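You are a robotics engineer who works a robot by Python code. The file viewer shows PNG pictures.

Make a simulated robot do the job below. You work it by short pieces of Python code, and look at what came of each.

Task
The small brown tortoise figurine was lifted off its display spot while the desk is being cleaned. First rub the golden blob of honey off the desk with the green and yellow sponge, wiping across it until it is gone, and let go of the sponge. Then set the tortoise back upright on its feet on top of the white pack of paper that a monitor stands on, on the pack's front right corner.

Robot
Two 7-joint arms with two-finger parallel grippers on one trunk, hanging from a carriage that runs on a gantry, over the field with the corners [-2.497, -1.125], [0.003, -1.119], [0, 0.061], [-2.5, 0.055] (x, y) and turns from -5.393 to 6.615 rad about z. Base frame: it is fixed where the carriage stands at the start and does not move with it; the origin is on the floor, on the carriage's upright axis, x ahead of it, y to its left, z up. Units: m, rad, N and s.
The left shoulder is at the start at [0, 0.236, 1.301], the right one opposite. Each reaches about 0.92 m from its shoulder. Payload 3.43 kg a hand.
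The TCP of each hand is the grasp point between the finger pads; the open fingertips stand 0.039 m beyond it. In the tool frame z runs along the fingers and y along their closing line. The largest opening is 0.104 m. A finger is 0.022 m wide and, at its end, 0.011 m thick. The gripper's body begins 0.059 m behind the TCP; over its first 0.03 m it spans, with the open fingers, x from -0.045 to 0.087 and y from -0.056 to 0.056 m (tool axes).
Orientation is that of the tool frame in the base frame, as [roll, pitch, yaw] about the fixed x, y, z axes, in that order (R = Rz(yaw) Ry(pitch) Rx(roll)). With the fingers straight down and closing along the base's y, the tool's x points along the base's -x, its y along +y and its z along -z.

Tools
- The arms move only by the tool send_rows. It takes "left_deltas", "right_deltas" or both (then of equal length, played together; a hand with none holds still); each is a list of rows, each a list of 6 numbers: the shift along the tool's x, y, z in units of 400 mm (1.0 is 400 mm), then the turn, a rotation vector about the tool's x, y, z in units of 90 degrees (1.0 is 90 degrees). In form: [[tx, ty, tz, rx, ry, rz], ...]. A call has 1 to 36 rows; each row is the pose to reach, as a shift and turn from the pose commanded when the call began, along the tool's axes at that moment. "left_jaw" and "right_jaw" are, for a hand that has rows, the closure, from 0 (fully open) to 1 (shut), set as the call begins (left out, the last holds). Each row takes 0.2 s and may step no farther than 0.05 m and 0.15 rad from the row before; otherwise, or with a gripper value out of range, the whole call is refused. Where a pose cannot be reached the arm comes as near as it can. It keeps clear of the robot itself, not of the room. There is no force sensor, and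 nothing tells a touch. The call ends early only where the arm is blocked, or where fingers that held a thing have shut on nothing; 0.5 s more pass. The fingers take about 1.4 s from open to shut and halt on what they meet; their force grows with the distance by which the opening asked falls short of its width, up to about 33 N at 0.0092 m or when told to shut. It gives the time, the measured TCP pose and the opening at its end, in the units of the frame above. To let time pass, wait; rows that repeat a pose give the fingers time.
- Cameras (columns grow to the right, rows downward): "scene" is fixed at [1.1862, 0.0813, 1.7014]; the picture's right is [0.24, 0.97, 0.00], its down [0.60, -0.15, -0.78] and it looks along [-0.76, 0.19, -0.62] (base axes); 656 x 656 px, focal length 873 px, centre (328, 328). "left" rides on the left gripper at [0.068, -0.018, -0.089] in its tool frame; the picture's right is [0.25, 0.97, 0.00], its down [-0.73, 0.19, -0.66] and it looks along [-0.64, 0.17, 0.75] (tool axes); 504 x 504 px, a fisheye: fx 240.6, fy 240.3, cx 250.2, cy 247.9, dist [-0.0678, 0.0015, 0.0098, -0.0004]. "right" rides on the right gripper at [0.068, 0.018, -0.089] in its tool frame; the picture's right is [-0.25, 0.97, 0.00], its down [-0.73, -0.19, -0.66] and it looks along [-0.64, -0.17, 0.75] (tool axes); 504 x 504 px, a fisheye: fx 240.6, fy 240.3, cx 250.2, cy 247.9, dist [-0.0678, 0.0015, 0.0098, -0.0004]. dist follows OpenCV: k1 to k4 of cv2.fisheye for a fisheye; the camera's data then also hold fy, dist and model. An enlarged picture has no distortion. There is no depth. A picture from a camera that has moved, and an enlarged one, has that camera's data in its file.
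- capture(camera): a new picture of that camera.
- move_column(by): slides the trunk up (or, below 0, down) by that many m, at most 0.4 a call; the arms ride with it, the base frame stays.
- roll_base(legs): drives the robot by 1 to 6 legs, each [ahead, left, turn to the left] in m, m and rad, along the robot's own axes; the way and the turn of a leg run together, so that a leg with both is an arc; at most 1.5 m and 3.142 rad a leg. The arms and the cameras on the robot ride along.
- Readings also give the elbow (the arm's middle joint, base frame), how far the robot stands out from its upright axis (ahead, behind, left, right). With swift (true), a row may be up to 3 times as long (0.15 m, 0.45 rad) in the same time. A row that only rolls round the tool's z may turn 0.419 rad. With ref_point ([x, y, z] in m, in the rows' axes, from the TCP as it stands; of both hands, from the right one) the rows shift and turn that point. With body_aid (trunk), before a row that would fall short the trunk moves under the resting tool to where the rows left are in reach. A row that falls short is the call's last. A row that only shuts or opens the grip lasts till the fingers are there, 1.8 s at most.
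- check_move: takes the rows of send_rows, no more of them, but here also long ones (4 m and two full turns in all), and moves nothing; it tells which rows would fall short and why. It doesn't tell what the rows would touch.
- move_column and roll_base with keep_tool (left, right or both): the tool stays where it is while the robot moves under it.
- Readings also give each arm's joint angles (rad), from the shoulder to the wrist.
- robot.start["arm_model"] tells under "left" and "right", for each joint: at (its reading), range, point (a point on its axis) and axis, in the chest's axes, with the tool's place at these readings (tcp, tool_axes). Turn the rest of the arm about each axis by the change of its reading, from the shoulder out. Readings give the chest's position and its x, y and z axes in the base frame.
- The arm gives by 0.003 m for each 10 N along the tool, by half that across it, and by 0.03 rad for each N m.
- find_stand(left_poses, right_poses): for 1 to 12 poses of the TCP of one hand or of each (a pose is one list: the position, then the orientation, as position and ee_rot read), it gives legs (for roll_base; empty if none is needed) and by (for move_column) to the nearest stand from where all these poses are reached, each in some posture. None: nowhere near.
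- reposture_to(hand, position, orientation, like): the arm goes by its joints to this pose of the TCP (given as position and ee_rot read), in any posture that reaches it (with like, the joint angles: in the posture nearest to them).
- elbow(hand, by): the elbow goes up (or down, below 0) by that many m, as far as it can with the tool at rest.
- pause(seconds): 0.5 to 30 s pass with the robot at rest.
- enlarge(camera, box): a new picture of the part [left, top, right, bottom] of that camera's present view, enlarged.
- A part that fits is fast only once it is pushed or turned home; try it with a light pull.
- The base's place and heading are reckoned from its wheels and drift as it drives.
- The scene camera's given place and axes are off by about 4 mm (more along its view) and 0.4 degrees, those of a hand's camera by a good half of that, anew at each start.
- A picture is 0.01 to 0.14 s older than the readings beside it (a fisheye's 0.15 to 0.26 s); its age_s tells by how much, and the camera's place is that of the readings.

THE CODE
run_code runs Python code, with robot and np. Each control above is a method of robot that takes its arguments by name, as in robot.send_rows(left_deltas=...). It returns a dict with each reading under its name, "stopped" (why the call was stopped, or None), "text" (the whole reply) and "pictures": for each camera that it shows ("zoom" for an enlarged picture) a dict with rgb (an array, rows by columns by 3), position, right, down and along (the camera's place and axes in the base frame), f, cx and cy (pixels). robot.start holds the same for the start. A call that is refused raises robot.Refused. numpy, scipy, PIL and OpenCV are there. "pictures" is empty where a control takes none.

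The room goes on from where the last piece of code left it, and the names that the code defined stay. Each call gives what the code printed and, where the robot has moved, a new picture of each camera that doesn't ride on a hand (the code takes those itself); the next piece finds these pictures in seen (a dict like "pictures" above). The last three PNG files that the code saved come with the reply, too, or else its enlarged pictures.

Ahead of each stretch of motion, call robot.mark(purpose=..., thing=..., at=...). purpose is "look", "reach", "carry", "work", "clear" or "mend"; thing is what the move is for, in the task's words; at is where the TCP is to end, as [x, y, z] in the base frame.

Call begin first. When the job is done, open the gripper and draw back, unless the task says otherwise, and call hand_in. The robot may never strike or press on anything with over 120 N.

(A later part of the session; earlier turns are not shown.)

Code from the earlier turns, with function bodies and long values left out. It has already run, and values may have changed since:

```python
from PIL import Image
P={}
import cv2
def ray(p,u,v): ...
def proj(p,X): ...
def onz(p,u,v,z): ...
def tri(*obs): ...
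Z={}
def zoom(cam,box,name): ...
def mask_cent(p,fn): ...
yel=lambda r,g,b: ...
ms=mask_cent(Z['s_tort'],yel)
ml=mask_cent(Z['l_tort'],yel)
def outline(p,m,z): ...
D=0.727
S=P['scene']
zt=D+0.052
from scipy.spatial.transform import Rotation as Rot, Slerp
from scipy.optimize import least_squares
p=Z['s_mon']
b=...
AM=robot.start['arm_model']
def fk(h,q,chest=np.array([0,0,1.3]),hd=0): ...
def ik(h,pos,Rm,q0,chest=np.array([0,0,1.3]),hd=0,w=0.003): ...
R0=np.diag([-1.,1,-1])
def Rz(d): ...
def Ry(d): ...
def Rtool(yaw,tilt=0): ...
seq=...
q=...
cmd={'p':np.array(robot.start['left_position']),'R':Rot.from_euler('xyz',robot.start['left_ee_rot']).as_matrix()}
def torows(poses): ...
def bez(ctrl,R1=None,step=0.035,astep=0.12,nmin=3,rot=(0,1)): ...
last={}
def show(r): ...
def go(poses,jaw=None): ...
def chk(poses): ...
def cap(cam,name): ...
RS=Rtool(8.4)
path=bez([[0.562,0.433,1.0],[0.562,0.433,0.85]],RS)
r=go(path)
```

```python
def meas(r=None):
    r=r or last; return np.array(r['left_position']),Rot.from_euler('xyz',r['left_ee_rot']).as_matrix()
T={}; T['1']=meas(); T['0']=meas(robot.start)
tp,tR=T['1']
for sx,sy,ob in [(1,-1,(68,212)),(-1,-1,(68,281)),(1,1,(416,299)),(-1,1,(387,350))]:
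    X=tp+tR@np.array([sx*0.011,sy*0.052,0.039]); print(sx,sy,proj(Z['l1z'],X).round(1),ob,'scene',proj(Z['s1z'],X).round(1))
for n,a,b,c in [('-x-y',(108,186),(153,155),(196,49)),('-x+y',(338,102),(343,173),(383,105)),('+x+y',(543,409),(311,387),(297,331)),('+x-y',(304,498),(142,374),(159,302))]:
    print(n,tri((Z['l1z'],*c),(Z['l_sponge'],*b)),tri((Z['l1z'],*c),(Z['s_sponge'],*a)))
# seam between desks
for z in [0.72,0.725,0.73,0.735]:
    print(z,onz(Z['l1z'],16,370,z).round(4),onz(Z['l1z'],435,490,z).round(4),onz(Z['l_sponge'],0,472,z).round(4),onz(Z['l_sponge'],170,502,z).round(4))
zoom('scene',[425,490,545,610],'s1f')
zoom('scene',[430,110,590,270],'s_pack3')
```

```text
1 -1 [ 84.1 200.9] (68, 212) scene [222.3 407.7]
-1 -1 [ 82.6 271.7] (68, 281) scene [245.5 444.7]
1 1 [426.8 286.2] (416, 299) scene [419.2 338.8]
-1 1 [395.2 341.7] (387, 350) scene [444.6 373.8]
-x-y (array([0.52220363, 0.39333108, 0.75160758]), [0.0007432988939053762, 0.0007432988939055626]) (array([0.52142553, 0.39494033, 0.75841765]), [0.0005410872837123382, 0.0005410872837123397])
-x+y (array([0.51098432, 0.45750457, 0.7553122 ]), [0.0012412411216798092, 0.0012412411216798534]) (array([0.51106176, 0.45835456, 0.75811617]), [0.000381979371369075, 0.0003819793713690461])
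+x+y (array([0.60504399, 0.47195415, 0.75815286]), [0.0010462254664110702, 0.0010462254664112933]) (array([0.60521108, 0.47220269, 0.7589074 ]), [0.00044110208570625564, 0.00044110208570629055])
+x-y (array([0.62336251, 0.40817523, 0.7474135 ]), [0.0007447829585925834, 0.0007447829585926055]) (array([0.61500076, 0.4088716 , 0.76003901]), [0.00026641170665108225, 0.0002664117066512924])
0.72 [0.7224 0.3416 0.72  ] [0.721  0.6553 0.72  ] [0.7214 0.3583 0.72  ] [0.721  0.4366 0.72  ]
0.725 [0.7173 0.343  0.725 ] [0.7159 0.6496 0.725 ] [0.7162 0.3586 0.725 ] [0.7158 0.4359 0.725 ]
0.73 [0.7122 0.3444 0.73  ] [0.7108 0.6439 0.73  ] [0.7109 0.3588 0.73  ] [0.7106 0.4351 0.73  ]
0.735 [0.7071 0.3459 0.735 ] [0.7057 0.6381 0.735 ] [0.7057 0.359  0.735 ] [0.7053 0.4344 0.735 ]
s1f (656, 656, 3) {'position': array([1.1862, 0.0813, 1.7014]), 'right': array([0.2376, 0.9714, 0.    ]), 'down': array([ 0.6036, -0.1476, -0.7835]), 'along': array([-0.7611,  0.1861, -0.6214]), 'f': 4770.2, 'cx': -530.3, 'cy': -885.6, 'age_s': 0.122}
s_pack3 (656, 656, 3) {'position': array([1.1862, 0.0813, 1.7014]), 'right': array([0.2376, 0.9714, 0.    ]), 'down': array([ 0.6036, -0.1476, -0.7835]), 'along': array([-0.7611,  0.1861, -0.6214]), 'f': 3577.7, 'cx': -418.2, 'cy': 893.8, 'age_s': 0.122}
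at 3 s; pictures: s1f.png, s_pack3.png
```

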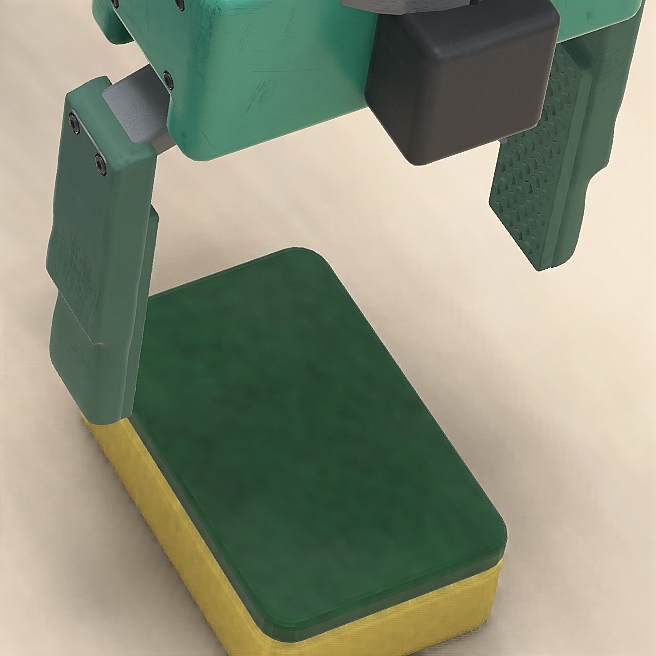

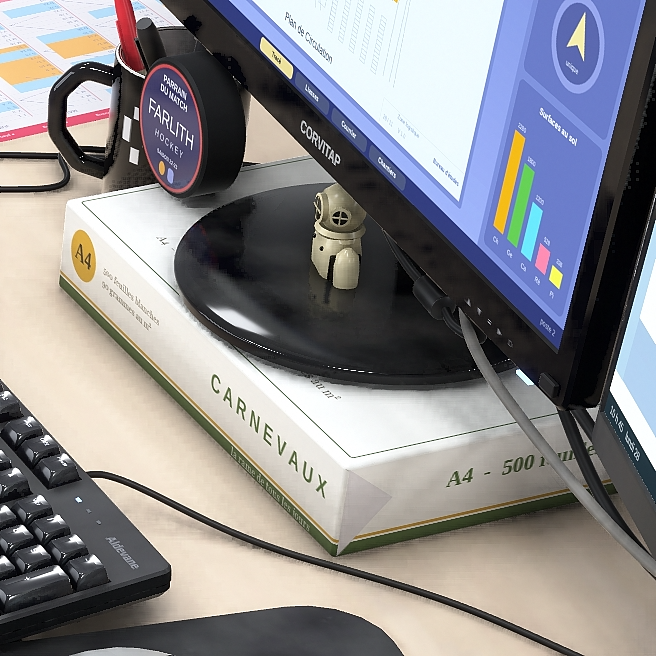

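```python
def corr(p,x):
    A=np.array([p['right'],p['down'],p['along']]).T; q=dict(p)
    q['position']=np.array(p['position'])+A@x[:3]; A2=A@Rot.from_rotvec(x[3:6]).as_matrix()
    q['right'],q['down'],q['along']=A2.T; return q
def tip(Tk,sx,sy,w=0.1043): return Tk[0]+Tk[1]@np.array([sx*0.0107,sy*(w/2+0.0009),0.039])
known=[('l',Z['l1z'],tip(T['1'],1,-1),(68,212),1.5),('l',Z['l1z'],tip(T['1'],-1,-1),(68,281),1.5),('l',Z['l1z'],tip(T['1'],1,1),(416,299),1.5),('l',Z['l1z'],tip(T['1'],-1,1),(387,350),1.5),
('s',Z['s1f'],tip(T['1'],-1,-1),(132,415),4),('s',Z['s1f'],tip(T['1'],1,1),(489,203),4),('s',Z['s1f'],tip(T['1'],-1,1),(538,271),4)]
def cen(p,m):
    o=outline(p,m,D).astype(np.float32); M=cv2.moments(o*1000); return tuple(proj(p,[M['m10']/M['m00']/1000,M['m01']/M['m00']/1000,D]))
free={}
for n,a,b,c in [('-x-y',(108,186),(153,155),(196,49)),('-x+y',(338,102),(343,173),(383,105)),('+x+y',(543,409),(311,387),(297,331)),('+x-y',(304,498),(142,374),(159,302))]:
    free[n]=[('s',Z['s_sponge'],a,5),('l',Z['l_sponge'],b,5),('l',Z['l1z'],c,3)]
free['honey']=[('s',Z['s_tort'],cen(Z['s_tort'],ms),3),('l',Z['l_tort'],cen(Z['l_tort'],ml),2)]
free['head']=[('s',Z['s_tort'],(279,492),4),('l',Z['l_tort'],(199,375),2)]
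def bundle():
    names=list(free); X0=np.concatenate([np.zeros(12)]+[tri(*[(p,*uv) for c,p,uv,s in free[n]])[0] for n in names])
    def f(x):
        cx={'l':x[:6],'s':x[6:12]}
        res=[x[:3]/0.0025,x[3:6]/0.0045,x[6:9]/[0.004,0.004,0.007],x[9:12]/0.007]
        for c,p,X,uv,s in known: res.append((proj(corr(p,cx[c]),X)-uv)/s)
        for i,n in enumerate(names):
            for c,p,uv,s in free[n]: res.append((proj(corr(p,cx[c]),x[12+3*i:15+3*i])-uv)/s)
        return np.concatenate(res)
    r=least_squares(f,X0,x_scale=0.001); sd=np.sqrt(np.diag(np.linalg.inv(r.jac.T@r.jac)))
    print('cost',r.cost,'l',r.x[:6].round(4),'s',r.x[6:12].round(4)); print(r.fun.round(1))
    for i,n in enumerate(names): print(n,r.x[12+3*i:15+3*i].round(4),sd[12+3*i:15+3*i].round(4))
    return r.x[:6],r.x[6:12],{n:r.x[12+3*i:15+3*i] for i,n in enumerate(names)}
XL,XS,PT=bundle()
print(np.mean([PT[n] for n in ['-x-y','-x+y','+x+y','+x-y']],0))
```

```text
cost 4.899448363887587 l [ 0.0032 -0.0035 -0.0011 -0.0036  0.0032 -0.0001] s [ 0.0003 -0.0013 -0.0021  0.002  -0.0015 -0.0032]
[ 1.3 -1.4 -0.4 -0.8  0.7 -0.   0.1 -0.3 -0.3  0.3 -0.2 -0.5  0.   0.6
  0.  -0.5  0.2 -0.7 -0.3  0.3 -0.  -0.3  0.  -0.1  0.1 -0.  -0.   0.3
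  0.2  0.8  0.1 -0.5 -0.2  0.3  0.1  0.6  0.2 -0.3  0.5 -0.2 -0.3 -0.
 -0.3 -0.3  0.   0.   0.1  0.2 -0.1 -0.2  0.1 -0.  -0.1 -0.  -0.4 -0.
  0.5  0.3]
-x-y [0.5169 0.3968 0.7573] [0.0008 0.0008 0.0019]
-x+y [0.5066 0.4599 0.7581] [0.0008 0.001  0.002 ]
+x+y [0.6006 0.4743 0.7585] [0.001  0.001  0.0017]
+x-y [0.6105 0.411  0.7592] [0.001  0.0009 0.0016]
honey [0.2177 0.4211 0.7293] [0.0018 0.0014 0.0036]
head [0.3345 0.3476 0.7352] [0.0015 0.0012 0.0027]
[0.55866556 0.43550081 0.7582895 ]
at 3 s; pictures: none, as the robot has not moved
```

```python
D=0.728; RS=Rtool(8.7); G=np.array([0.5587,0.4355,0.777])
robot.mark(purpose='reach',thing='green and yellow sponge',at=G.tolist())
go(bez([[G[0],G[1],0.82],G],RS,step=0.025))
go([(G,RS)],jaw=1.0)
T['2']=meas()
cap('left','l2')
zoom('scene',[420,515,540,635],'s2z')
```

```text
t 4.7 stopped None pos [0.5602, 0.4376, 0.7782] cmd [0.5587 0.4355 0.777 ] rot [-3.14, -0.004, -2.987] w 0.1043 q [0.346, 0.518, 0.349, 0.562, 2.618, 1.721, 2.424] chest [-0.0011, 0.0002, 1.2988]
t 7.4 stopped None pos [0.5615, 0.435, 0.7797] cmd [0.5587 0.4355 0.777 ] rot [-3.138, 0.002, -2.986] w 0.0084 q [0.344, 0.511, 0.356, 0.571, 2.616, 1.723, 2.424] chest [-0.0009, 0.0002, 1.2989]
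s2z (656, 656, 3) {'position': array([1.1862, 0.0813, 1.7014]), 'right': array([0.2376, 0.9714, 0.    ]), 'down': array([ 0.6036, -0.1476, -0.7835]), 'along': array([-0.7611,  0.1861, -0.6214]), 'f': 4770.2, 'cx': -502.9, 'cy': -1022.3, 'age_s': 0.088}
at 8 s; pictures: scene, l2.png, s2z.png
```

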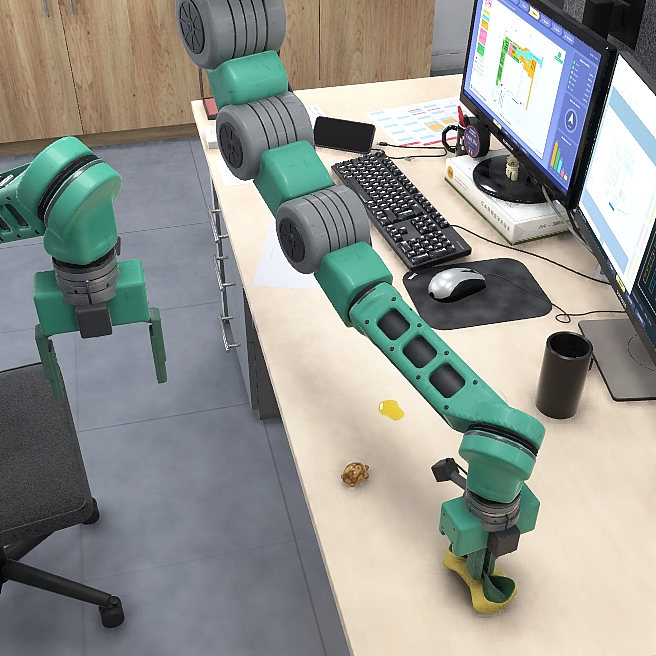

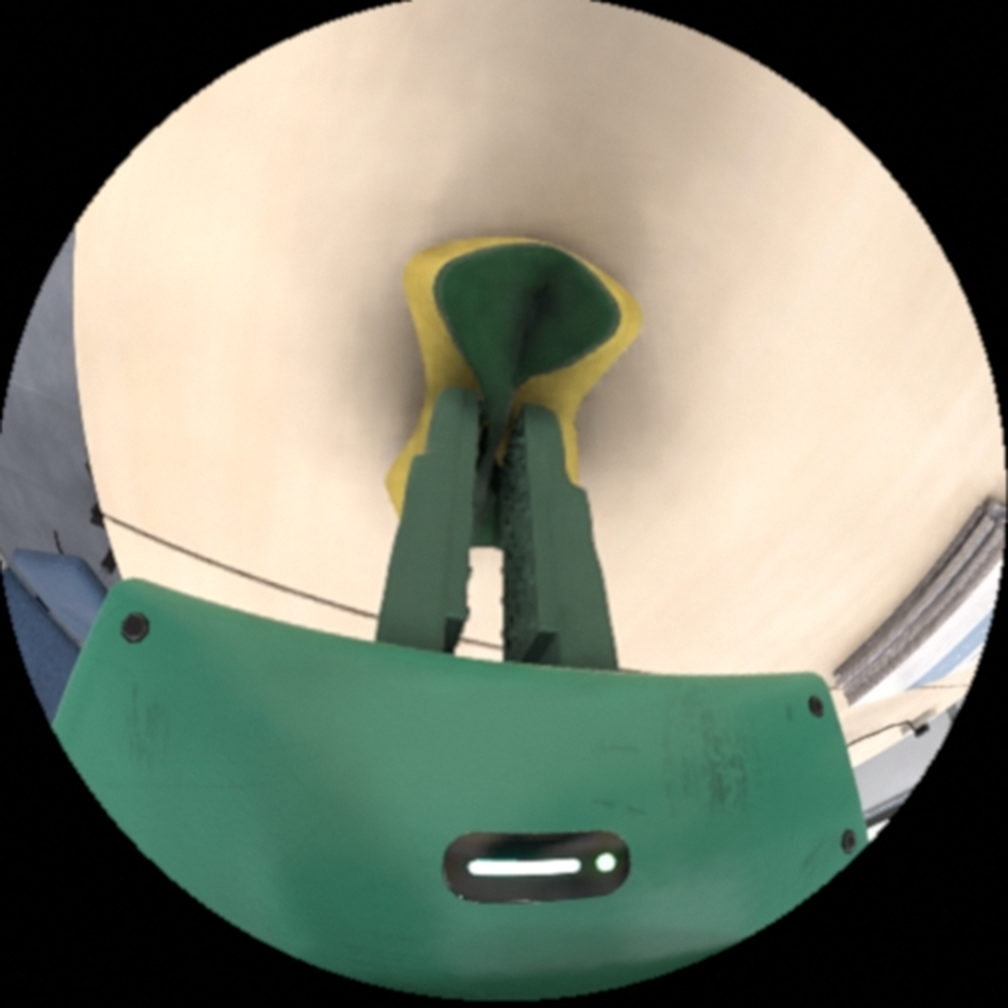

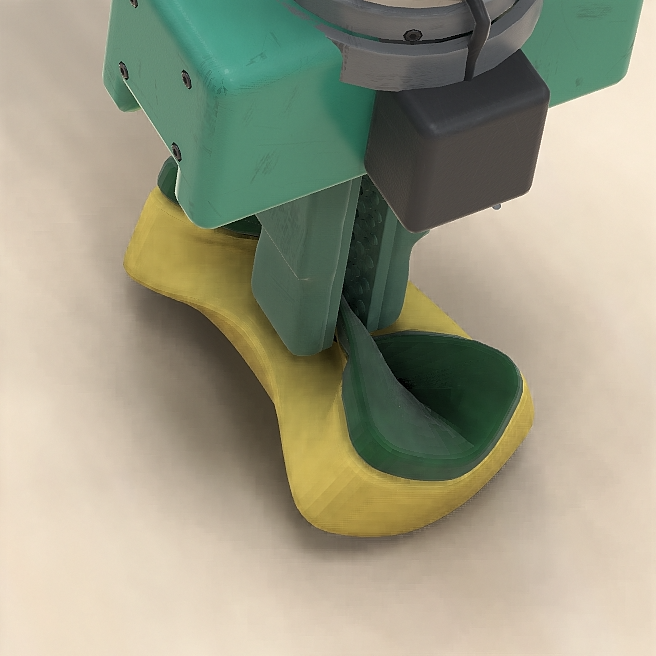

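```python
robot.mark(purpose='mend',thing='green and yellow sponge',at=G.tolist())
go([(G,RS)],jaw=1-0.038/0.104)
T['3']=meas()
cap('left','l3')
zoom('scene',[420,515,540,635],'s3z')
```

```text
t 8.6 stopped None pos [0.5602, 0.4381, 0.7805] cmd [0.5587 0.4355 0.777 ] rot [3.139, 0.006, -2.989] w 0.0394 q [0.346, 0.504, 0.36, 0.576, 2.615, 1.723, 2.423] chest [-0.001, 0.0005, 1.2988]
s3z (656, 656, 3) {'position': array([1.1862, 0.0813, 1.7014]), 'right': array([0.2376, 0.9714, 0.    ]), 'down': array([ 0.6036, -0.1476, -0.7835]), 'along': array([-0.7611,  0.1861, -0.6214]), 'f': 4770.2, 'cx': -502.9, 'cy': -1022.3, 'age_s': 0.099}
at 9 s; pictures: scene, l3.png, s3z.png
```

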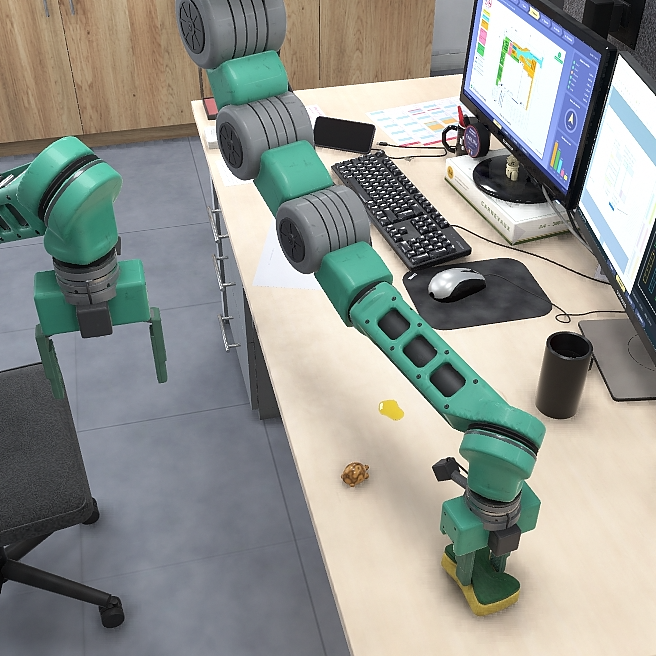

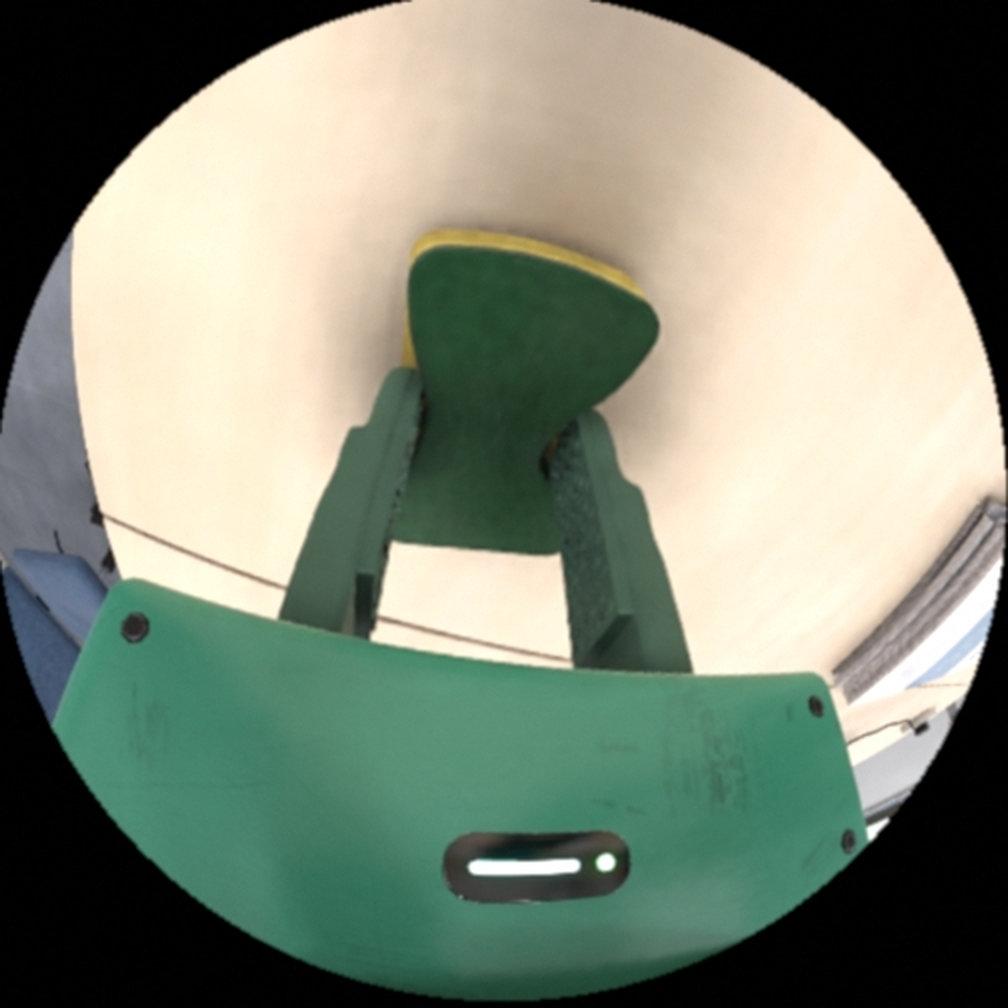

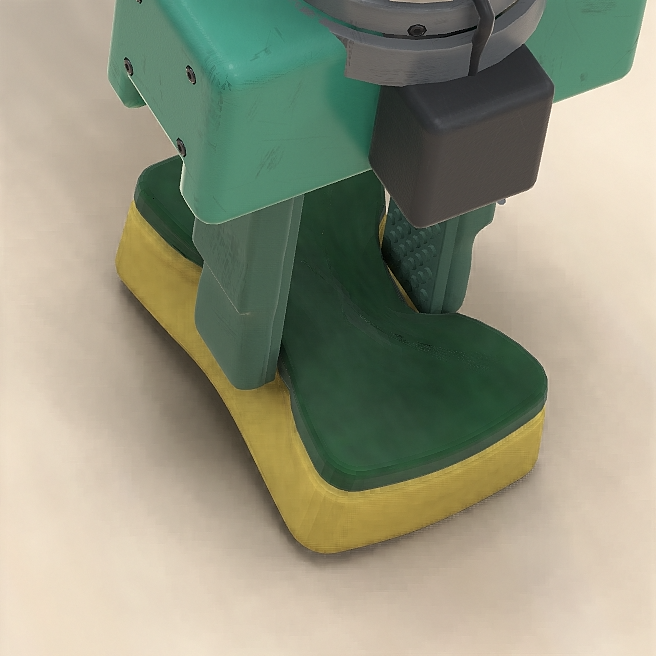

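```python
H=np.array([0.2177,0.421,0]); ex=np.array([np.cos(np.radians(8.7)),np.sin(np.radians(8.7)),0]); ey=np.array([-ex[1],ex[0],0])
A=H+0.08*ex+[0,0,0.781]
robot.mark(purpose='carry',thing='green and yellow sponge',at=A.tolist())
path=bez([G+[0,0,0.07],A+[0.03,0.004,0.06],A],RS,step=0.04)
go(path)
T['4']=meas()
cap('left','l4')
zoom('scene',[320,380,460,520],'s4z')
```

```text
t 11.3 stopped None pos [0.2977, 0.4345, 0.7834] cmd [0.2968 0.4331 0.781 ] rot [3.141, 0.001, -2.988] w 0.0394 q [0.586, -0.578, 0.77, 1.426, 2.492, 1.976, 2.059] chest [0.0013, 0.0007, 1.3047]
s4z (656, 656, 3) {'position': array([1.1862, 0.0813, 1.7014]), 'right': array([0.2376, 0.9714, 0.    ]), 'down': array([ 0.6036, -0.1476, -0.7835]), 'along': array([-0.7611,  0.1861, -0.6214]), 'f': 4088.8, 'cx': 37.5, 'cy': -243.7, 'age_s': 0.111}
at 12 s; pictures: scene, l4.png, s4z.png
```

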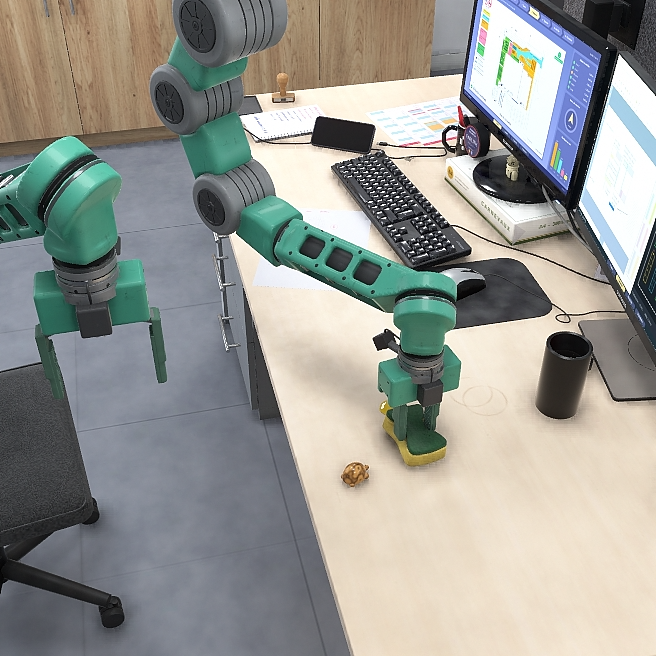

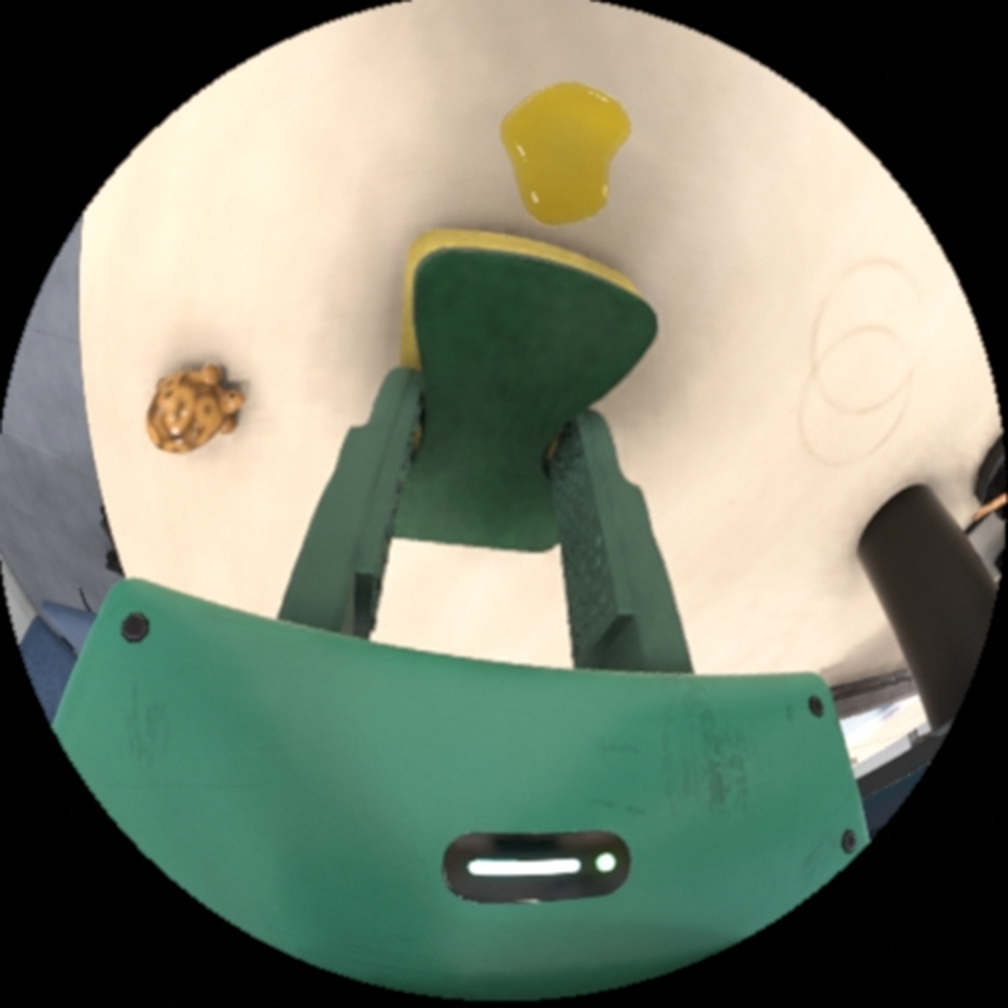

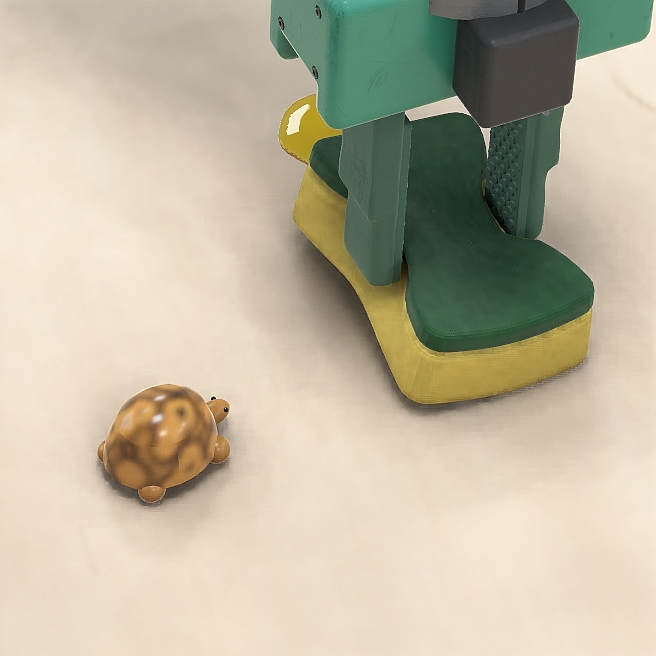

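```python
zoom('left',[62,170,132,240],'l4t')
zoom('left',[235,30,330,125],'l4h')
pc=corr(Z['l4h'],XL); m=mask_cent(Z['l4h'],yel); o=outline(pc,m,D); print(((o-H[:2])@ex[:2]).min(),((o-H[:2])@ex[:2]).max(),((o-H[:2])@ey[:2]).min(),((o-H[:2])@ey[:2]).max())
def strokes(ends,z,z0=None,ys=None,n=6):
    out=[]; s0=(cmd['p']-H)@ex; y0=(cmd['p']-H)@ey; z0=cmd['p'][2]
    for k,s1 in enumerate(ends):
        y1=ys[k] if ys else y0
        for i in range(1,n+1):
            e=0.5-0.5*np.cos(np.pi*i/n); zz=z if k or i>1 else (z+z0)/2
            out.append((H+ex*(s0+(s1-s0)*e)+ey*(y0+(y1-y0)*e)+[0,0,zz],RS))
        s0,y0=s1,y1
    return out
path=strokes([-0.055,0.055,-0.055,0.08],0.773,ys=[-0.002]*4)
robot.mark(purpose='work',thing='golden blob of honey',at=path[-1][0].tolist())
go(path)
cap('left','l5')
zoom('scene',[320,380,460,520],'s5z')
```

```text
l4t (504, 504, 3) {'position': array([0.2337, 0.4054, 0.8721]), 'right': array([-0.3978,  0.9174,  0.0018]), 'down': array([0.6916, 0.2986, 0.6576]), 'along': array([ 0.6028,  0.2629, -0.7533]), 'f': 849.6, 'cx': 967.7, 'cy': 467.9, 'age_s': 0.196}
l4h (504, 504, 3) {'position': array([0.2337, 0.4054, 0.8721]), 'right': array([-0.3978,  0.9174,  0.0018]), 'down': array([0.6916, 0.2986, 0.6576]), 'along': array([ 0.6028,  0.2629, -0.7533]), 'f': 517.0, 'cx': 131.1, 'cy': 801.0, 'age_s': 0.196}
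-0.02229191514150634 0.024029802850663622 -0.016614637453636054 0.01657562688414089
t 16.9 stopped None pos [0.296, 0.431, 0.7752] cmd [0.2971 0.4311 0.773 ] rot [3.139, -0.003, -2.985] w 0.0394 q [0.579, -0.541, 0.689, 1.485, 2.473, 2.004, 2.054] chest [0.0, 0.0013, 1.297]
s5z (656, 656, 3) {'position': array([1.1862, 0.0813, 1.7014]), 'right': array([0.2376, 0.9714, 0.    ]), 'down': array([ 0.6036, -0.1476, -0.7835]), 'along': array([-0.7611,  0.1861, -0.6214]), 'f': 4088.8, 'cx': 37.5, 'cy': -243.7, 'age_s': 0.114}
at 17 s; pictures: scene, l4h.png, l5.png, s5z.png
```

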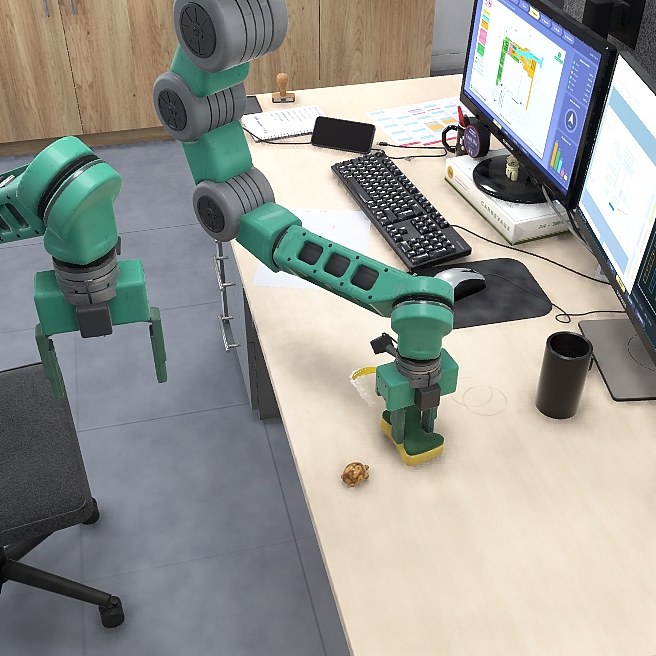

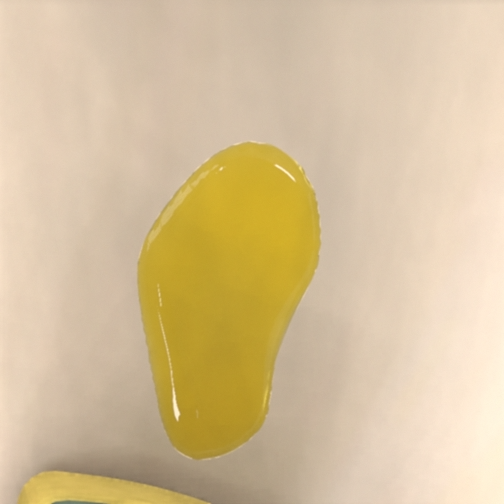

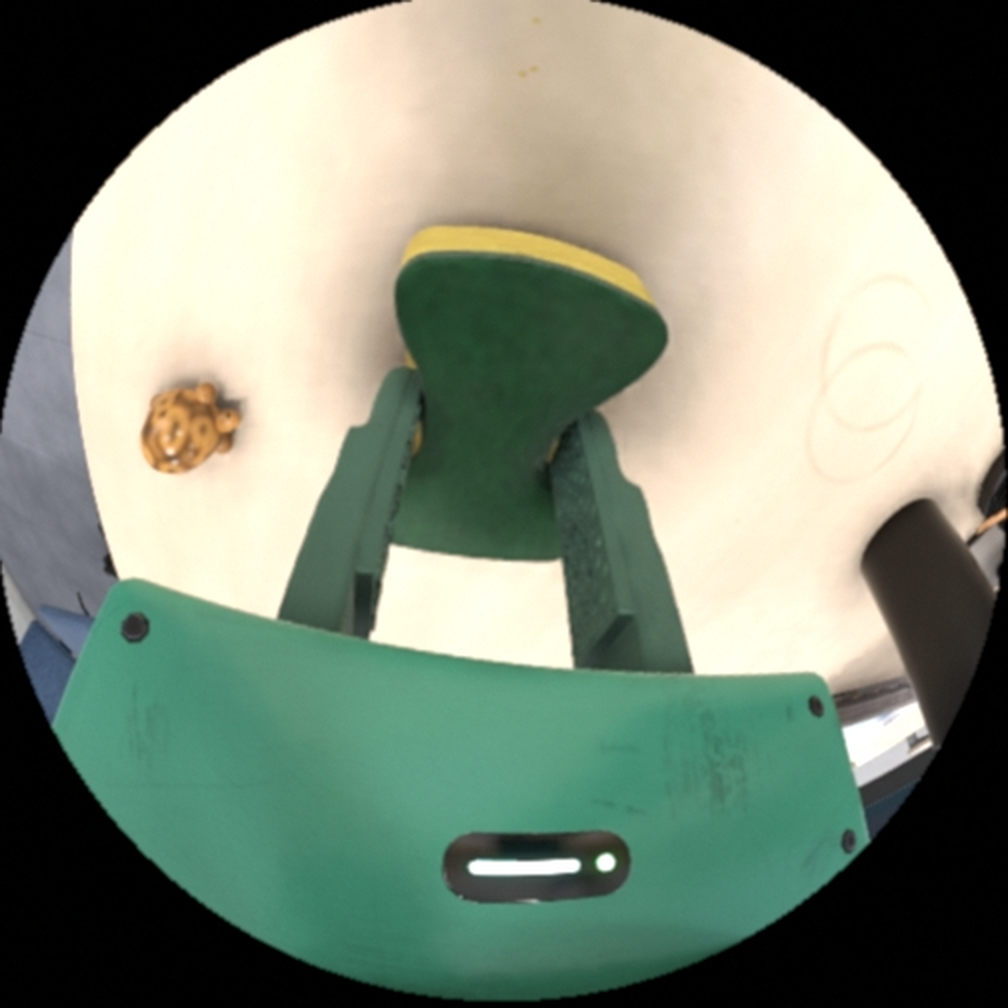

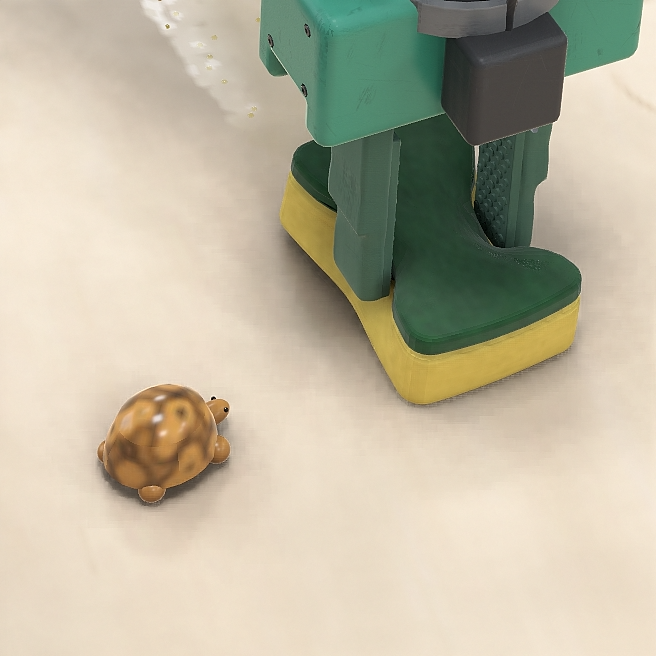

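```python
p=zoom('scene',[325,340,415,430],'s5h'); pc=corr(p,XS)
zoom('left',[200,0,340,110],'l5h')
m=mask_cent(p,yel); o=outline(pc,m,D); print(((o-H[:2])@ex[:2]).min(),((o-H[:2])@ex[:2]).max(),((o-H[:2])@ey[:2]).min(),((o-H[:2])@ey[:2]).max())
Image.fromarray(Z['l4t']['rgb']).save('l4t.png')
```

```text
s5h (656, 656, 3) {'position': array([1.1862, 0.0813, 1.7014]), 'right': array([0.2376, 0.9714, 0.    ]), 'down': array([ 0.6036, -0.1476, -0.7835]), 'along': array([-0.7611,  0.1861, -0.6214]), 'f': 6360.3, 'cx': 21.9, 'cy': -87.5, 'age_s': 0.114}
l5h (504, 504, 3) {'position': array([0.2324, 0.4024, 0.8638]), 'right': array([-0.402 ,  0.9157,  0.0041]), 'down': array([0.6919, 0.3007, 0.6565]), 'along': array([ 0.5998,  0.2667, -0.7544]), 'f': 117.5, 'cx': 251.8, 'cy': 251.8, 'age_s': 0.198}
-0.11096174262500469 -0.08957506239500257 -0.026588605670371503 0.022247440853074583
at 17 s; pictures: s5h.png, l5h.png, l4t.png
```

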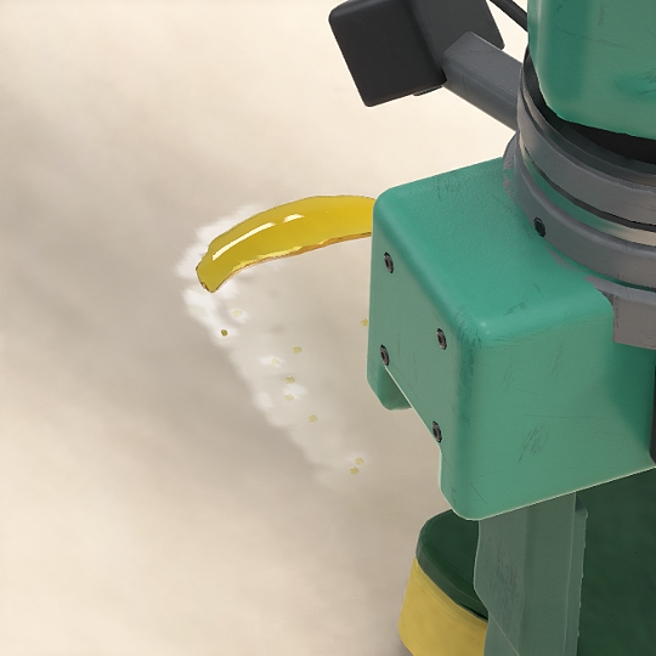

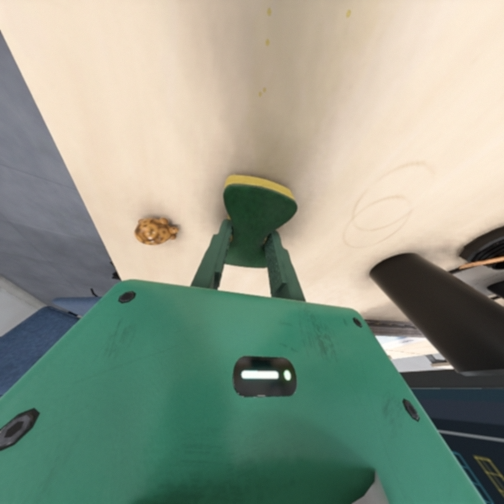

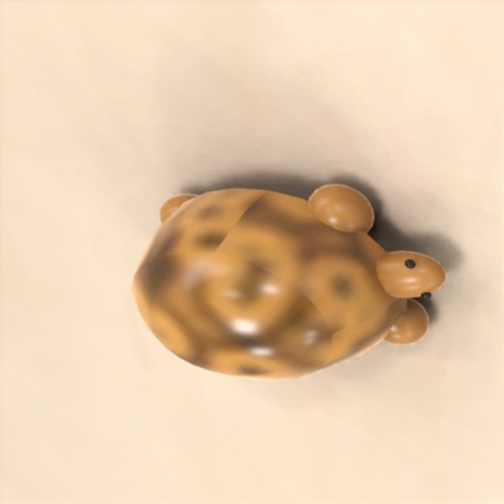

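```python
RS0=RS.copy(); RS=Rtool(8.7-90)
B=H-0.103*ex-0.001*ey+[0,0,0.773]
path=bez([cmd['p']+[0,0,0.06],B+[0,0,0.07],B],RS,step=0.04,astep=0.145,rot=(0.05,0.92))
print(len(path)); chk(path)
robot.mark(purpose='work',thing='golden blob of honey',at=B.tolist())
go(path)
path=strokes([-0.085,-0.115,-0.082,-0.118,-0.080,-0.118,-0.075,-0.103],0.773,ys=[-0.001]*8,n=3)
go(path)
cap('left','l6')
zoom('scene',[310,325,440,455],'s6z')
```

```text
20
every row is in reach
t 21.7 stopped None pos [0.1174, 0.4062, 0.7754] cmd [0.116  0.4044 0.773 ] rot [3.136, -0.004, 1.727] w 0.0394 q [0.969, -1.11, 0.752, 1.841, 2.588, 1.784, 0.201] chest [0.0002, 0.0015, 1.297]
t 26.9 stopped None pos [0.1187, 0.4069, 0.7762] cmd [0.116  0.4044 0.773 ] rot [3.131, -0.002, 1.726] w 0.0394 q [0.974, -1.087, 0.719, 1.869, 2.585, 1.803, 0.187] chest [0.0007, -0.0, 1.2938]
s6z (656, 656, 3) {'position': array([1.1862, 0.0813, 1.7014]), 'right': array([0.2376, 0.9714, 0.    ]), 'down': array([ 0.6036, -0.1476, -0.7835]), 'along': array([-0.7611,  0.1861, -0.6214]), 'f': 4403.3, 'cx': 90.8, 'cy': 15.1, 'age_s': 0.094}
at 27 s; pictures: scene, l6.png, s6z.png
```

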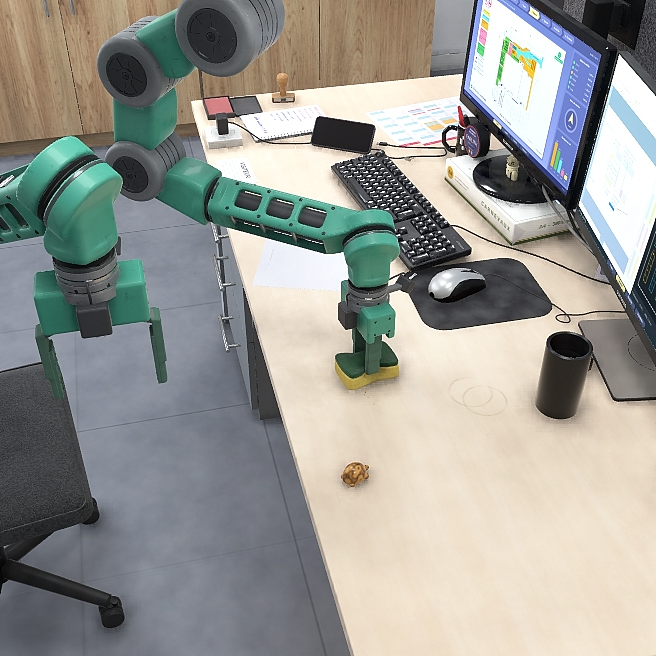

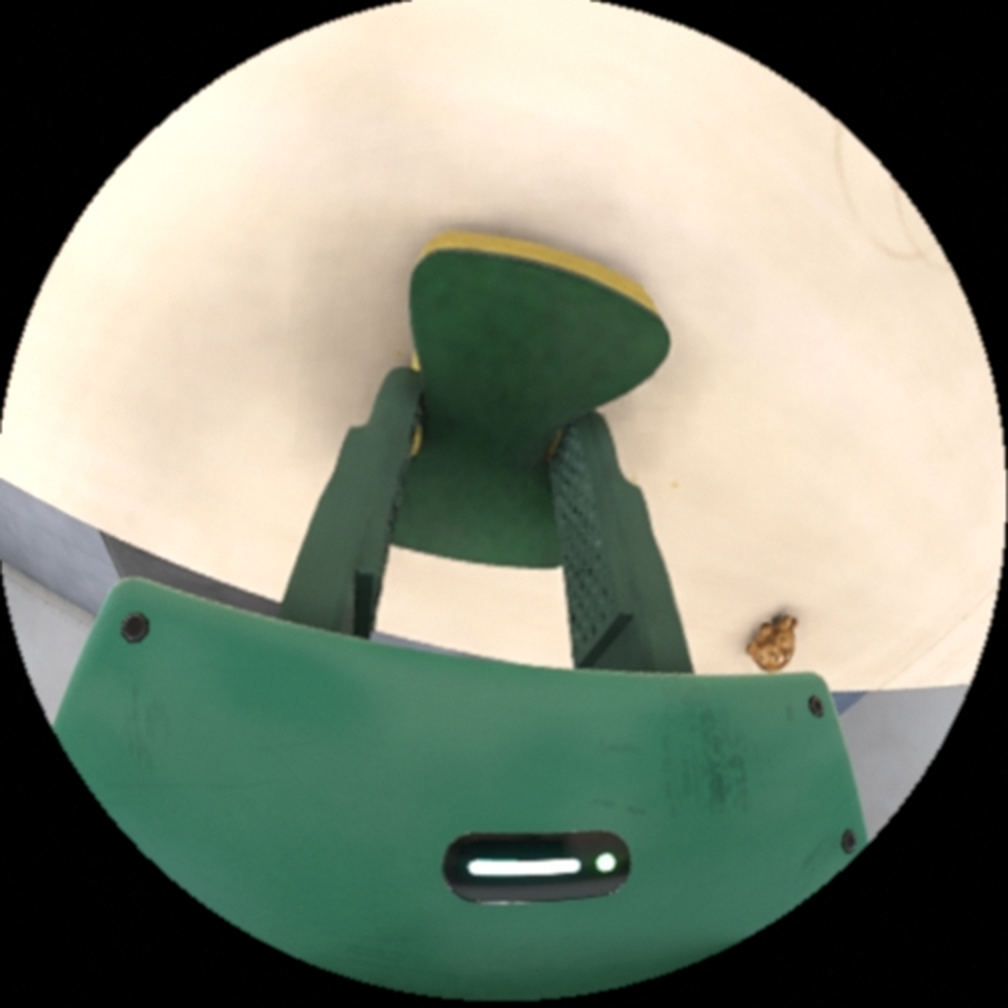

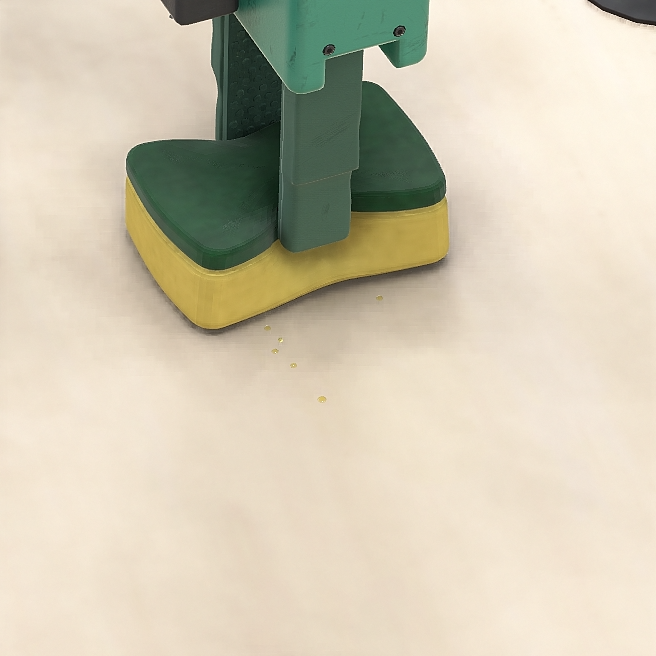

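```python
path=strokes([-0.01,-0.09,0.015],0.772,ys=[-0.002]*3,n=6)
robot.mark(purpose='work',thing='golden blob of honey',at=path[-1][0].tolist())
go(path)
cap('left','l7')
zoom('left',[30,90,220,280],'l7z')
zoom('scene',[310,325,440,455],'s7z')
```

```text
t 31.0 stopped None pos [0.2311, 0.423, 0.7756] cmd [0.2328 0.4213 0.772 ] rot [-3.138, 0.0, 1.727] w 0.0394 q [0.675, -0.77, 0.74, 1.632, 2.501, 1.958, 0.41] chest [0.0004, 0.0002, 1.2942]
l7z (504, 504, 3) {'position': array([0.204 , 0.4865, 0.8635]), 'right': array([ 0.9167,  0.3995, -0.0036]), 'down': array([ 0.3037, -0.6912,  0.6557]), 'along': array([ 0.2594, -0.6021, -0.7551]), 'f': 213.6, 'cx': 457.9, 'cy': 457.9, 'age_s': 0.182}
s7z (656, 656, 3) {'position': array([1.1862, 0.0813, 1.7014]), 'right': array([0.2376, 0.9714, 0.    ]), 'down': array([ 0.6036, -0.1476, -0.7835]), 'along': array([-0.7611,  0.1861, -0.6214]), 'f': 4403.3, 'cx': 90.8, 'cy': 15.1, 'age_s': 0.098}
at 31 s; pictures: scene, l7.png, l7z.png, s7z.png
```

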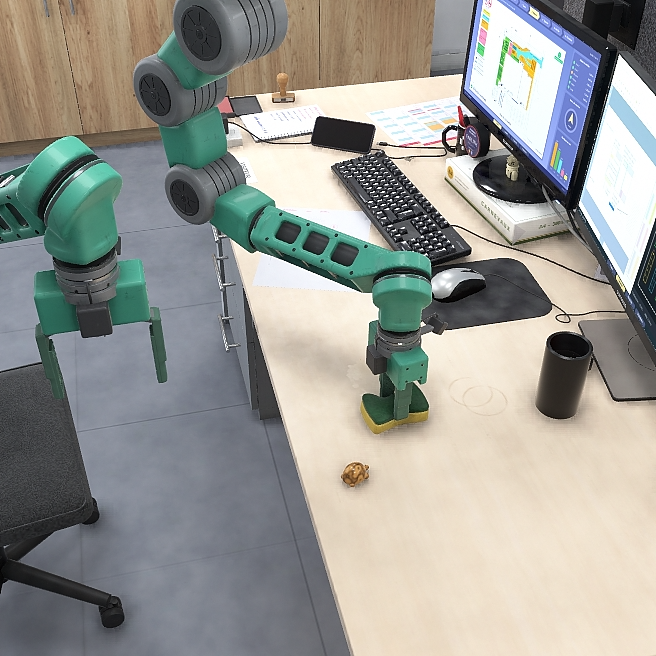

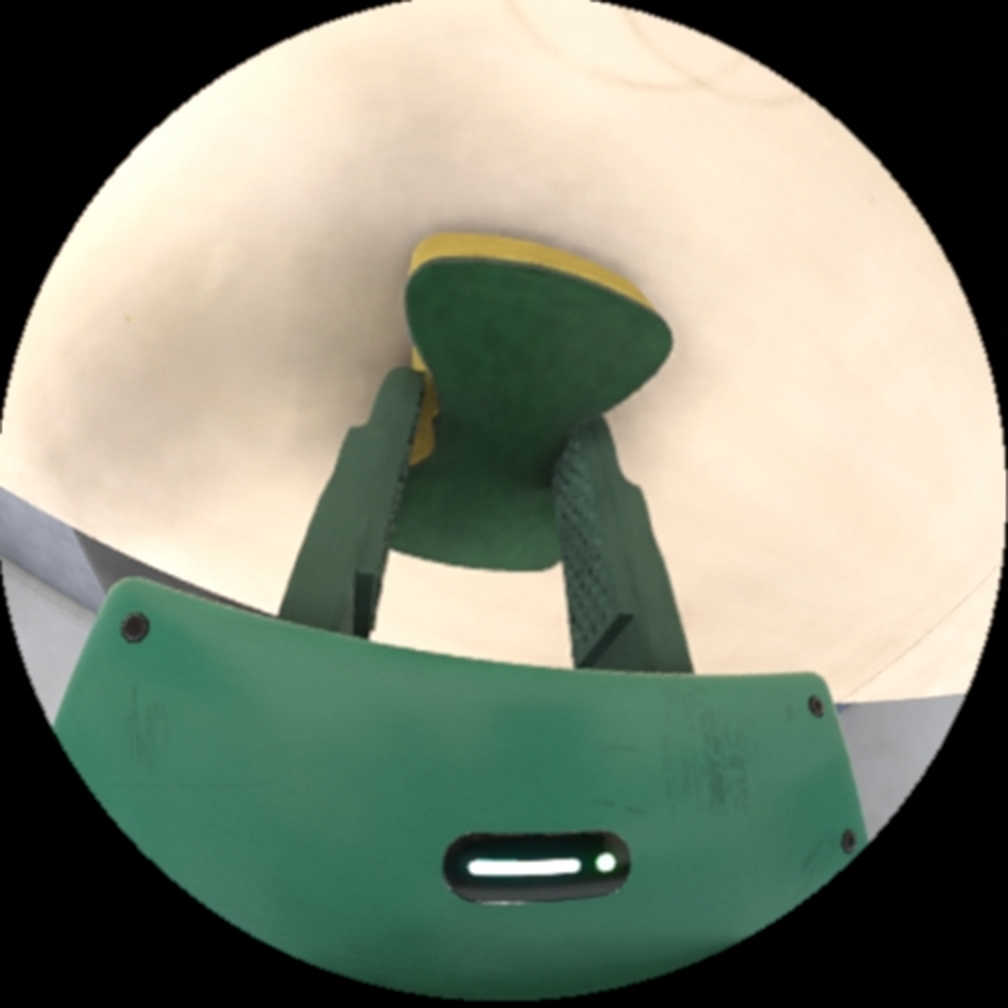

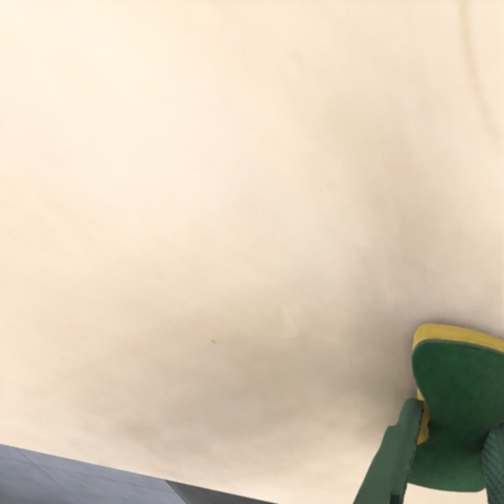

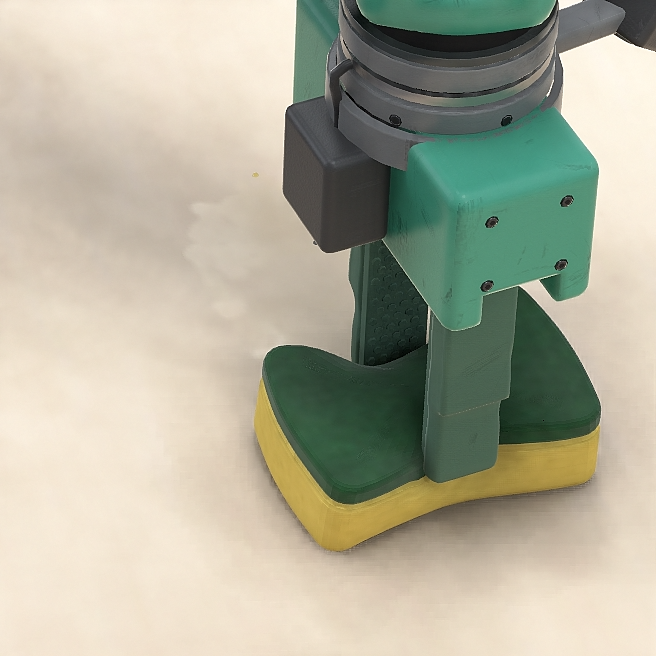

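```python
def sy(X): return np.round([(X-H)@ex,(X-H)@ey],3)
pc=corr(Z['s7z'],XS)
print('speck',sy(onz(pc,255,174,D)),sy(onz(corr(Z['l7z'],XL),214,342,D)),'film',[sy(onz(pc,u,v,D)) for u,v in [(188,250),(200,207),(225,310),(255,350)]],sy(onz(corr(Z['l7z'],XL),292,312,D)))
path=strokes([-0.138],0.7725,ys=[-0.006],n=8)
c0=dict(cmd); cmd['p']=path[-1][0]; p2=strokes([-0.06,-0.138],0.7725,ys=[-0.006,0.003],n=5); cmd['p']=p2[-1][0]; p3=strokes([0.03],0.7725,ys=[0.002],n=9); cmd.update(c0)
path=path+p2+p3
rr=chk(path)
if 'every row' in rr['text']:
    robot.mark(purpose='work',thing='golden blob of honey',at=path[-1][0].tolist())
    go(path)
    cap('left','l8')
    zoom('left',[40,100,220,260],'l8z')
    zoom('scene',[310,325,440,455],'s8z')
```

```text
speck [-0.134  0.006] [-0.127  0.006] film [array([-0.106, -0.031]), array([-0.125, -0.018]), array([-0.074, -0.031]), array([-0.053, -0.03 ])] [-0.081  0.033]
every row is in reach
t 36.8 stopped None pos [0.2451, 0.4287, 0.7747] cmd [0.2471 0.4275 0.7725] rot [-3.138, -0.002, 1.727] w 0.0394 q [0.663, -0.695, 0.702, 1.611, 2.489, 1.981, 0.412] chest [0.0004, 0.0001, 1.2942]
l8z (504, 504, 3) {'position': array([0.2184, 0.4914, 0.8619]), 'right': array([ 0.917 ,  0.399 , -0.0016]), 'down': array([ 0.3021, -0.6916,  0.6561]), 'along': array([ 0.2607, -0.6021, -0.7547]), 'f': 226.9, 'cx': 486.6, 'cy': 486.6, 'age_s': 0.205}
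s8z (656, 656, 3) {'position': array([1.1862, 0.0813, 1.7014]), 'right': array([0.2376, 0.9714, 0.    ]), 'down': array([ 0.6036, -0.1476, -0.7835]), 'along': array([-0.7611,  0.1861, -0.6214]), 'f': 4403.3, 'cx': 90.8, 'cy': 15.1, 'age_s': 0.087}
at 37 s; pictures: scene, l8.png, l8z.png, s8z.png
```

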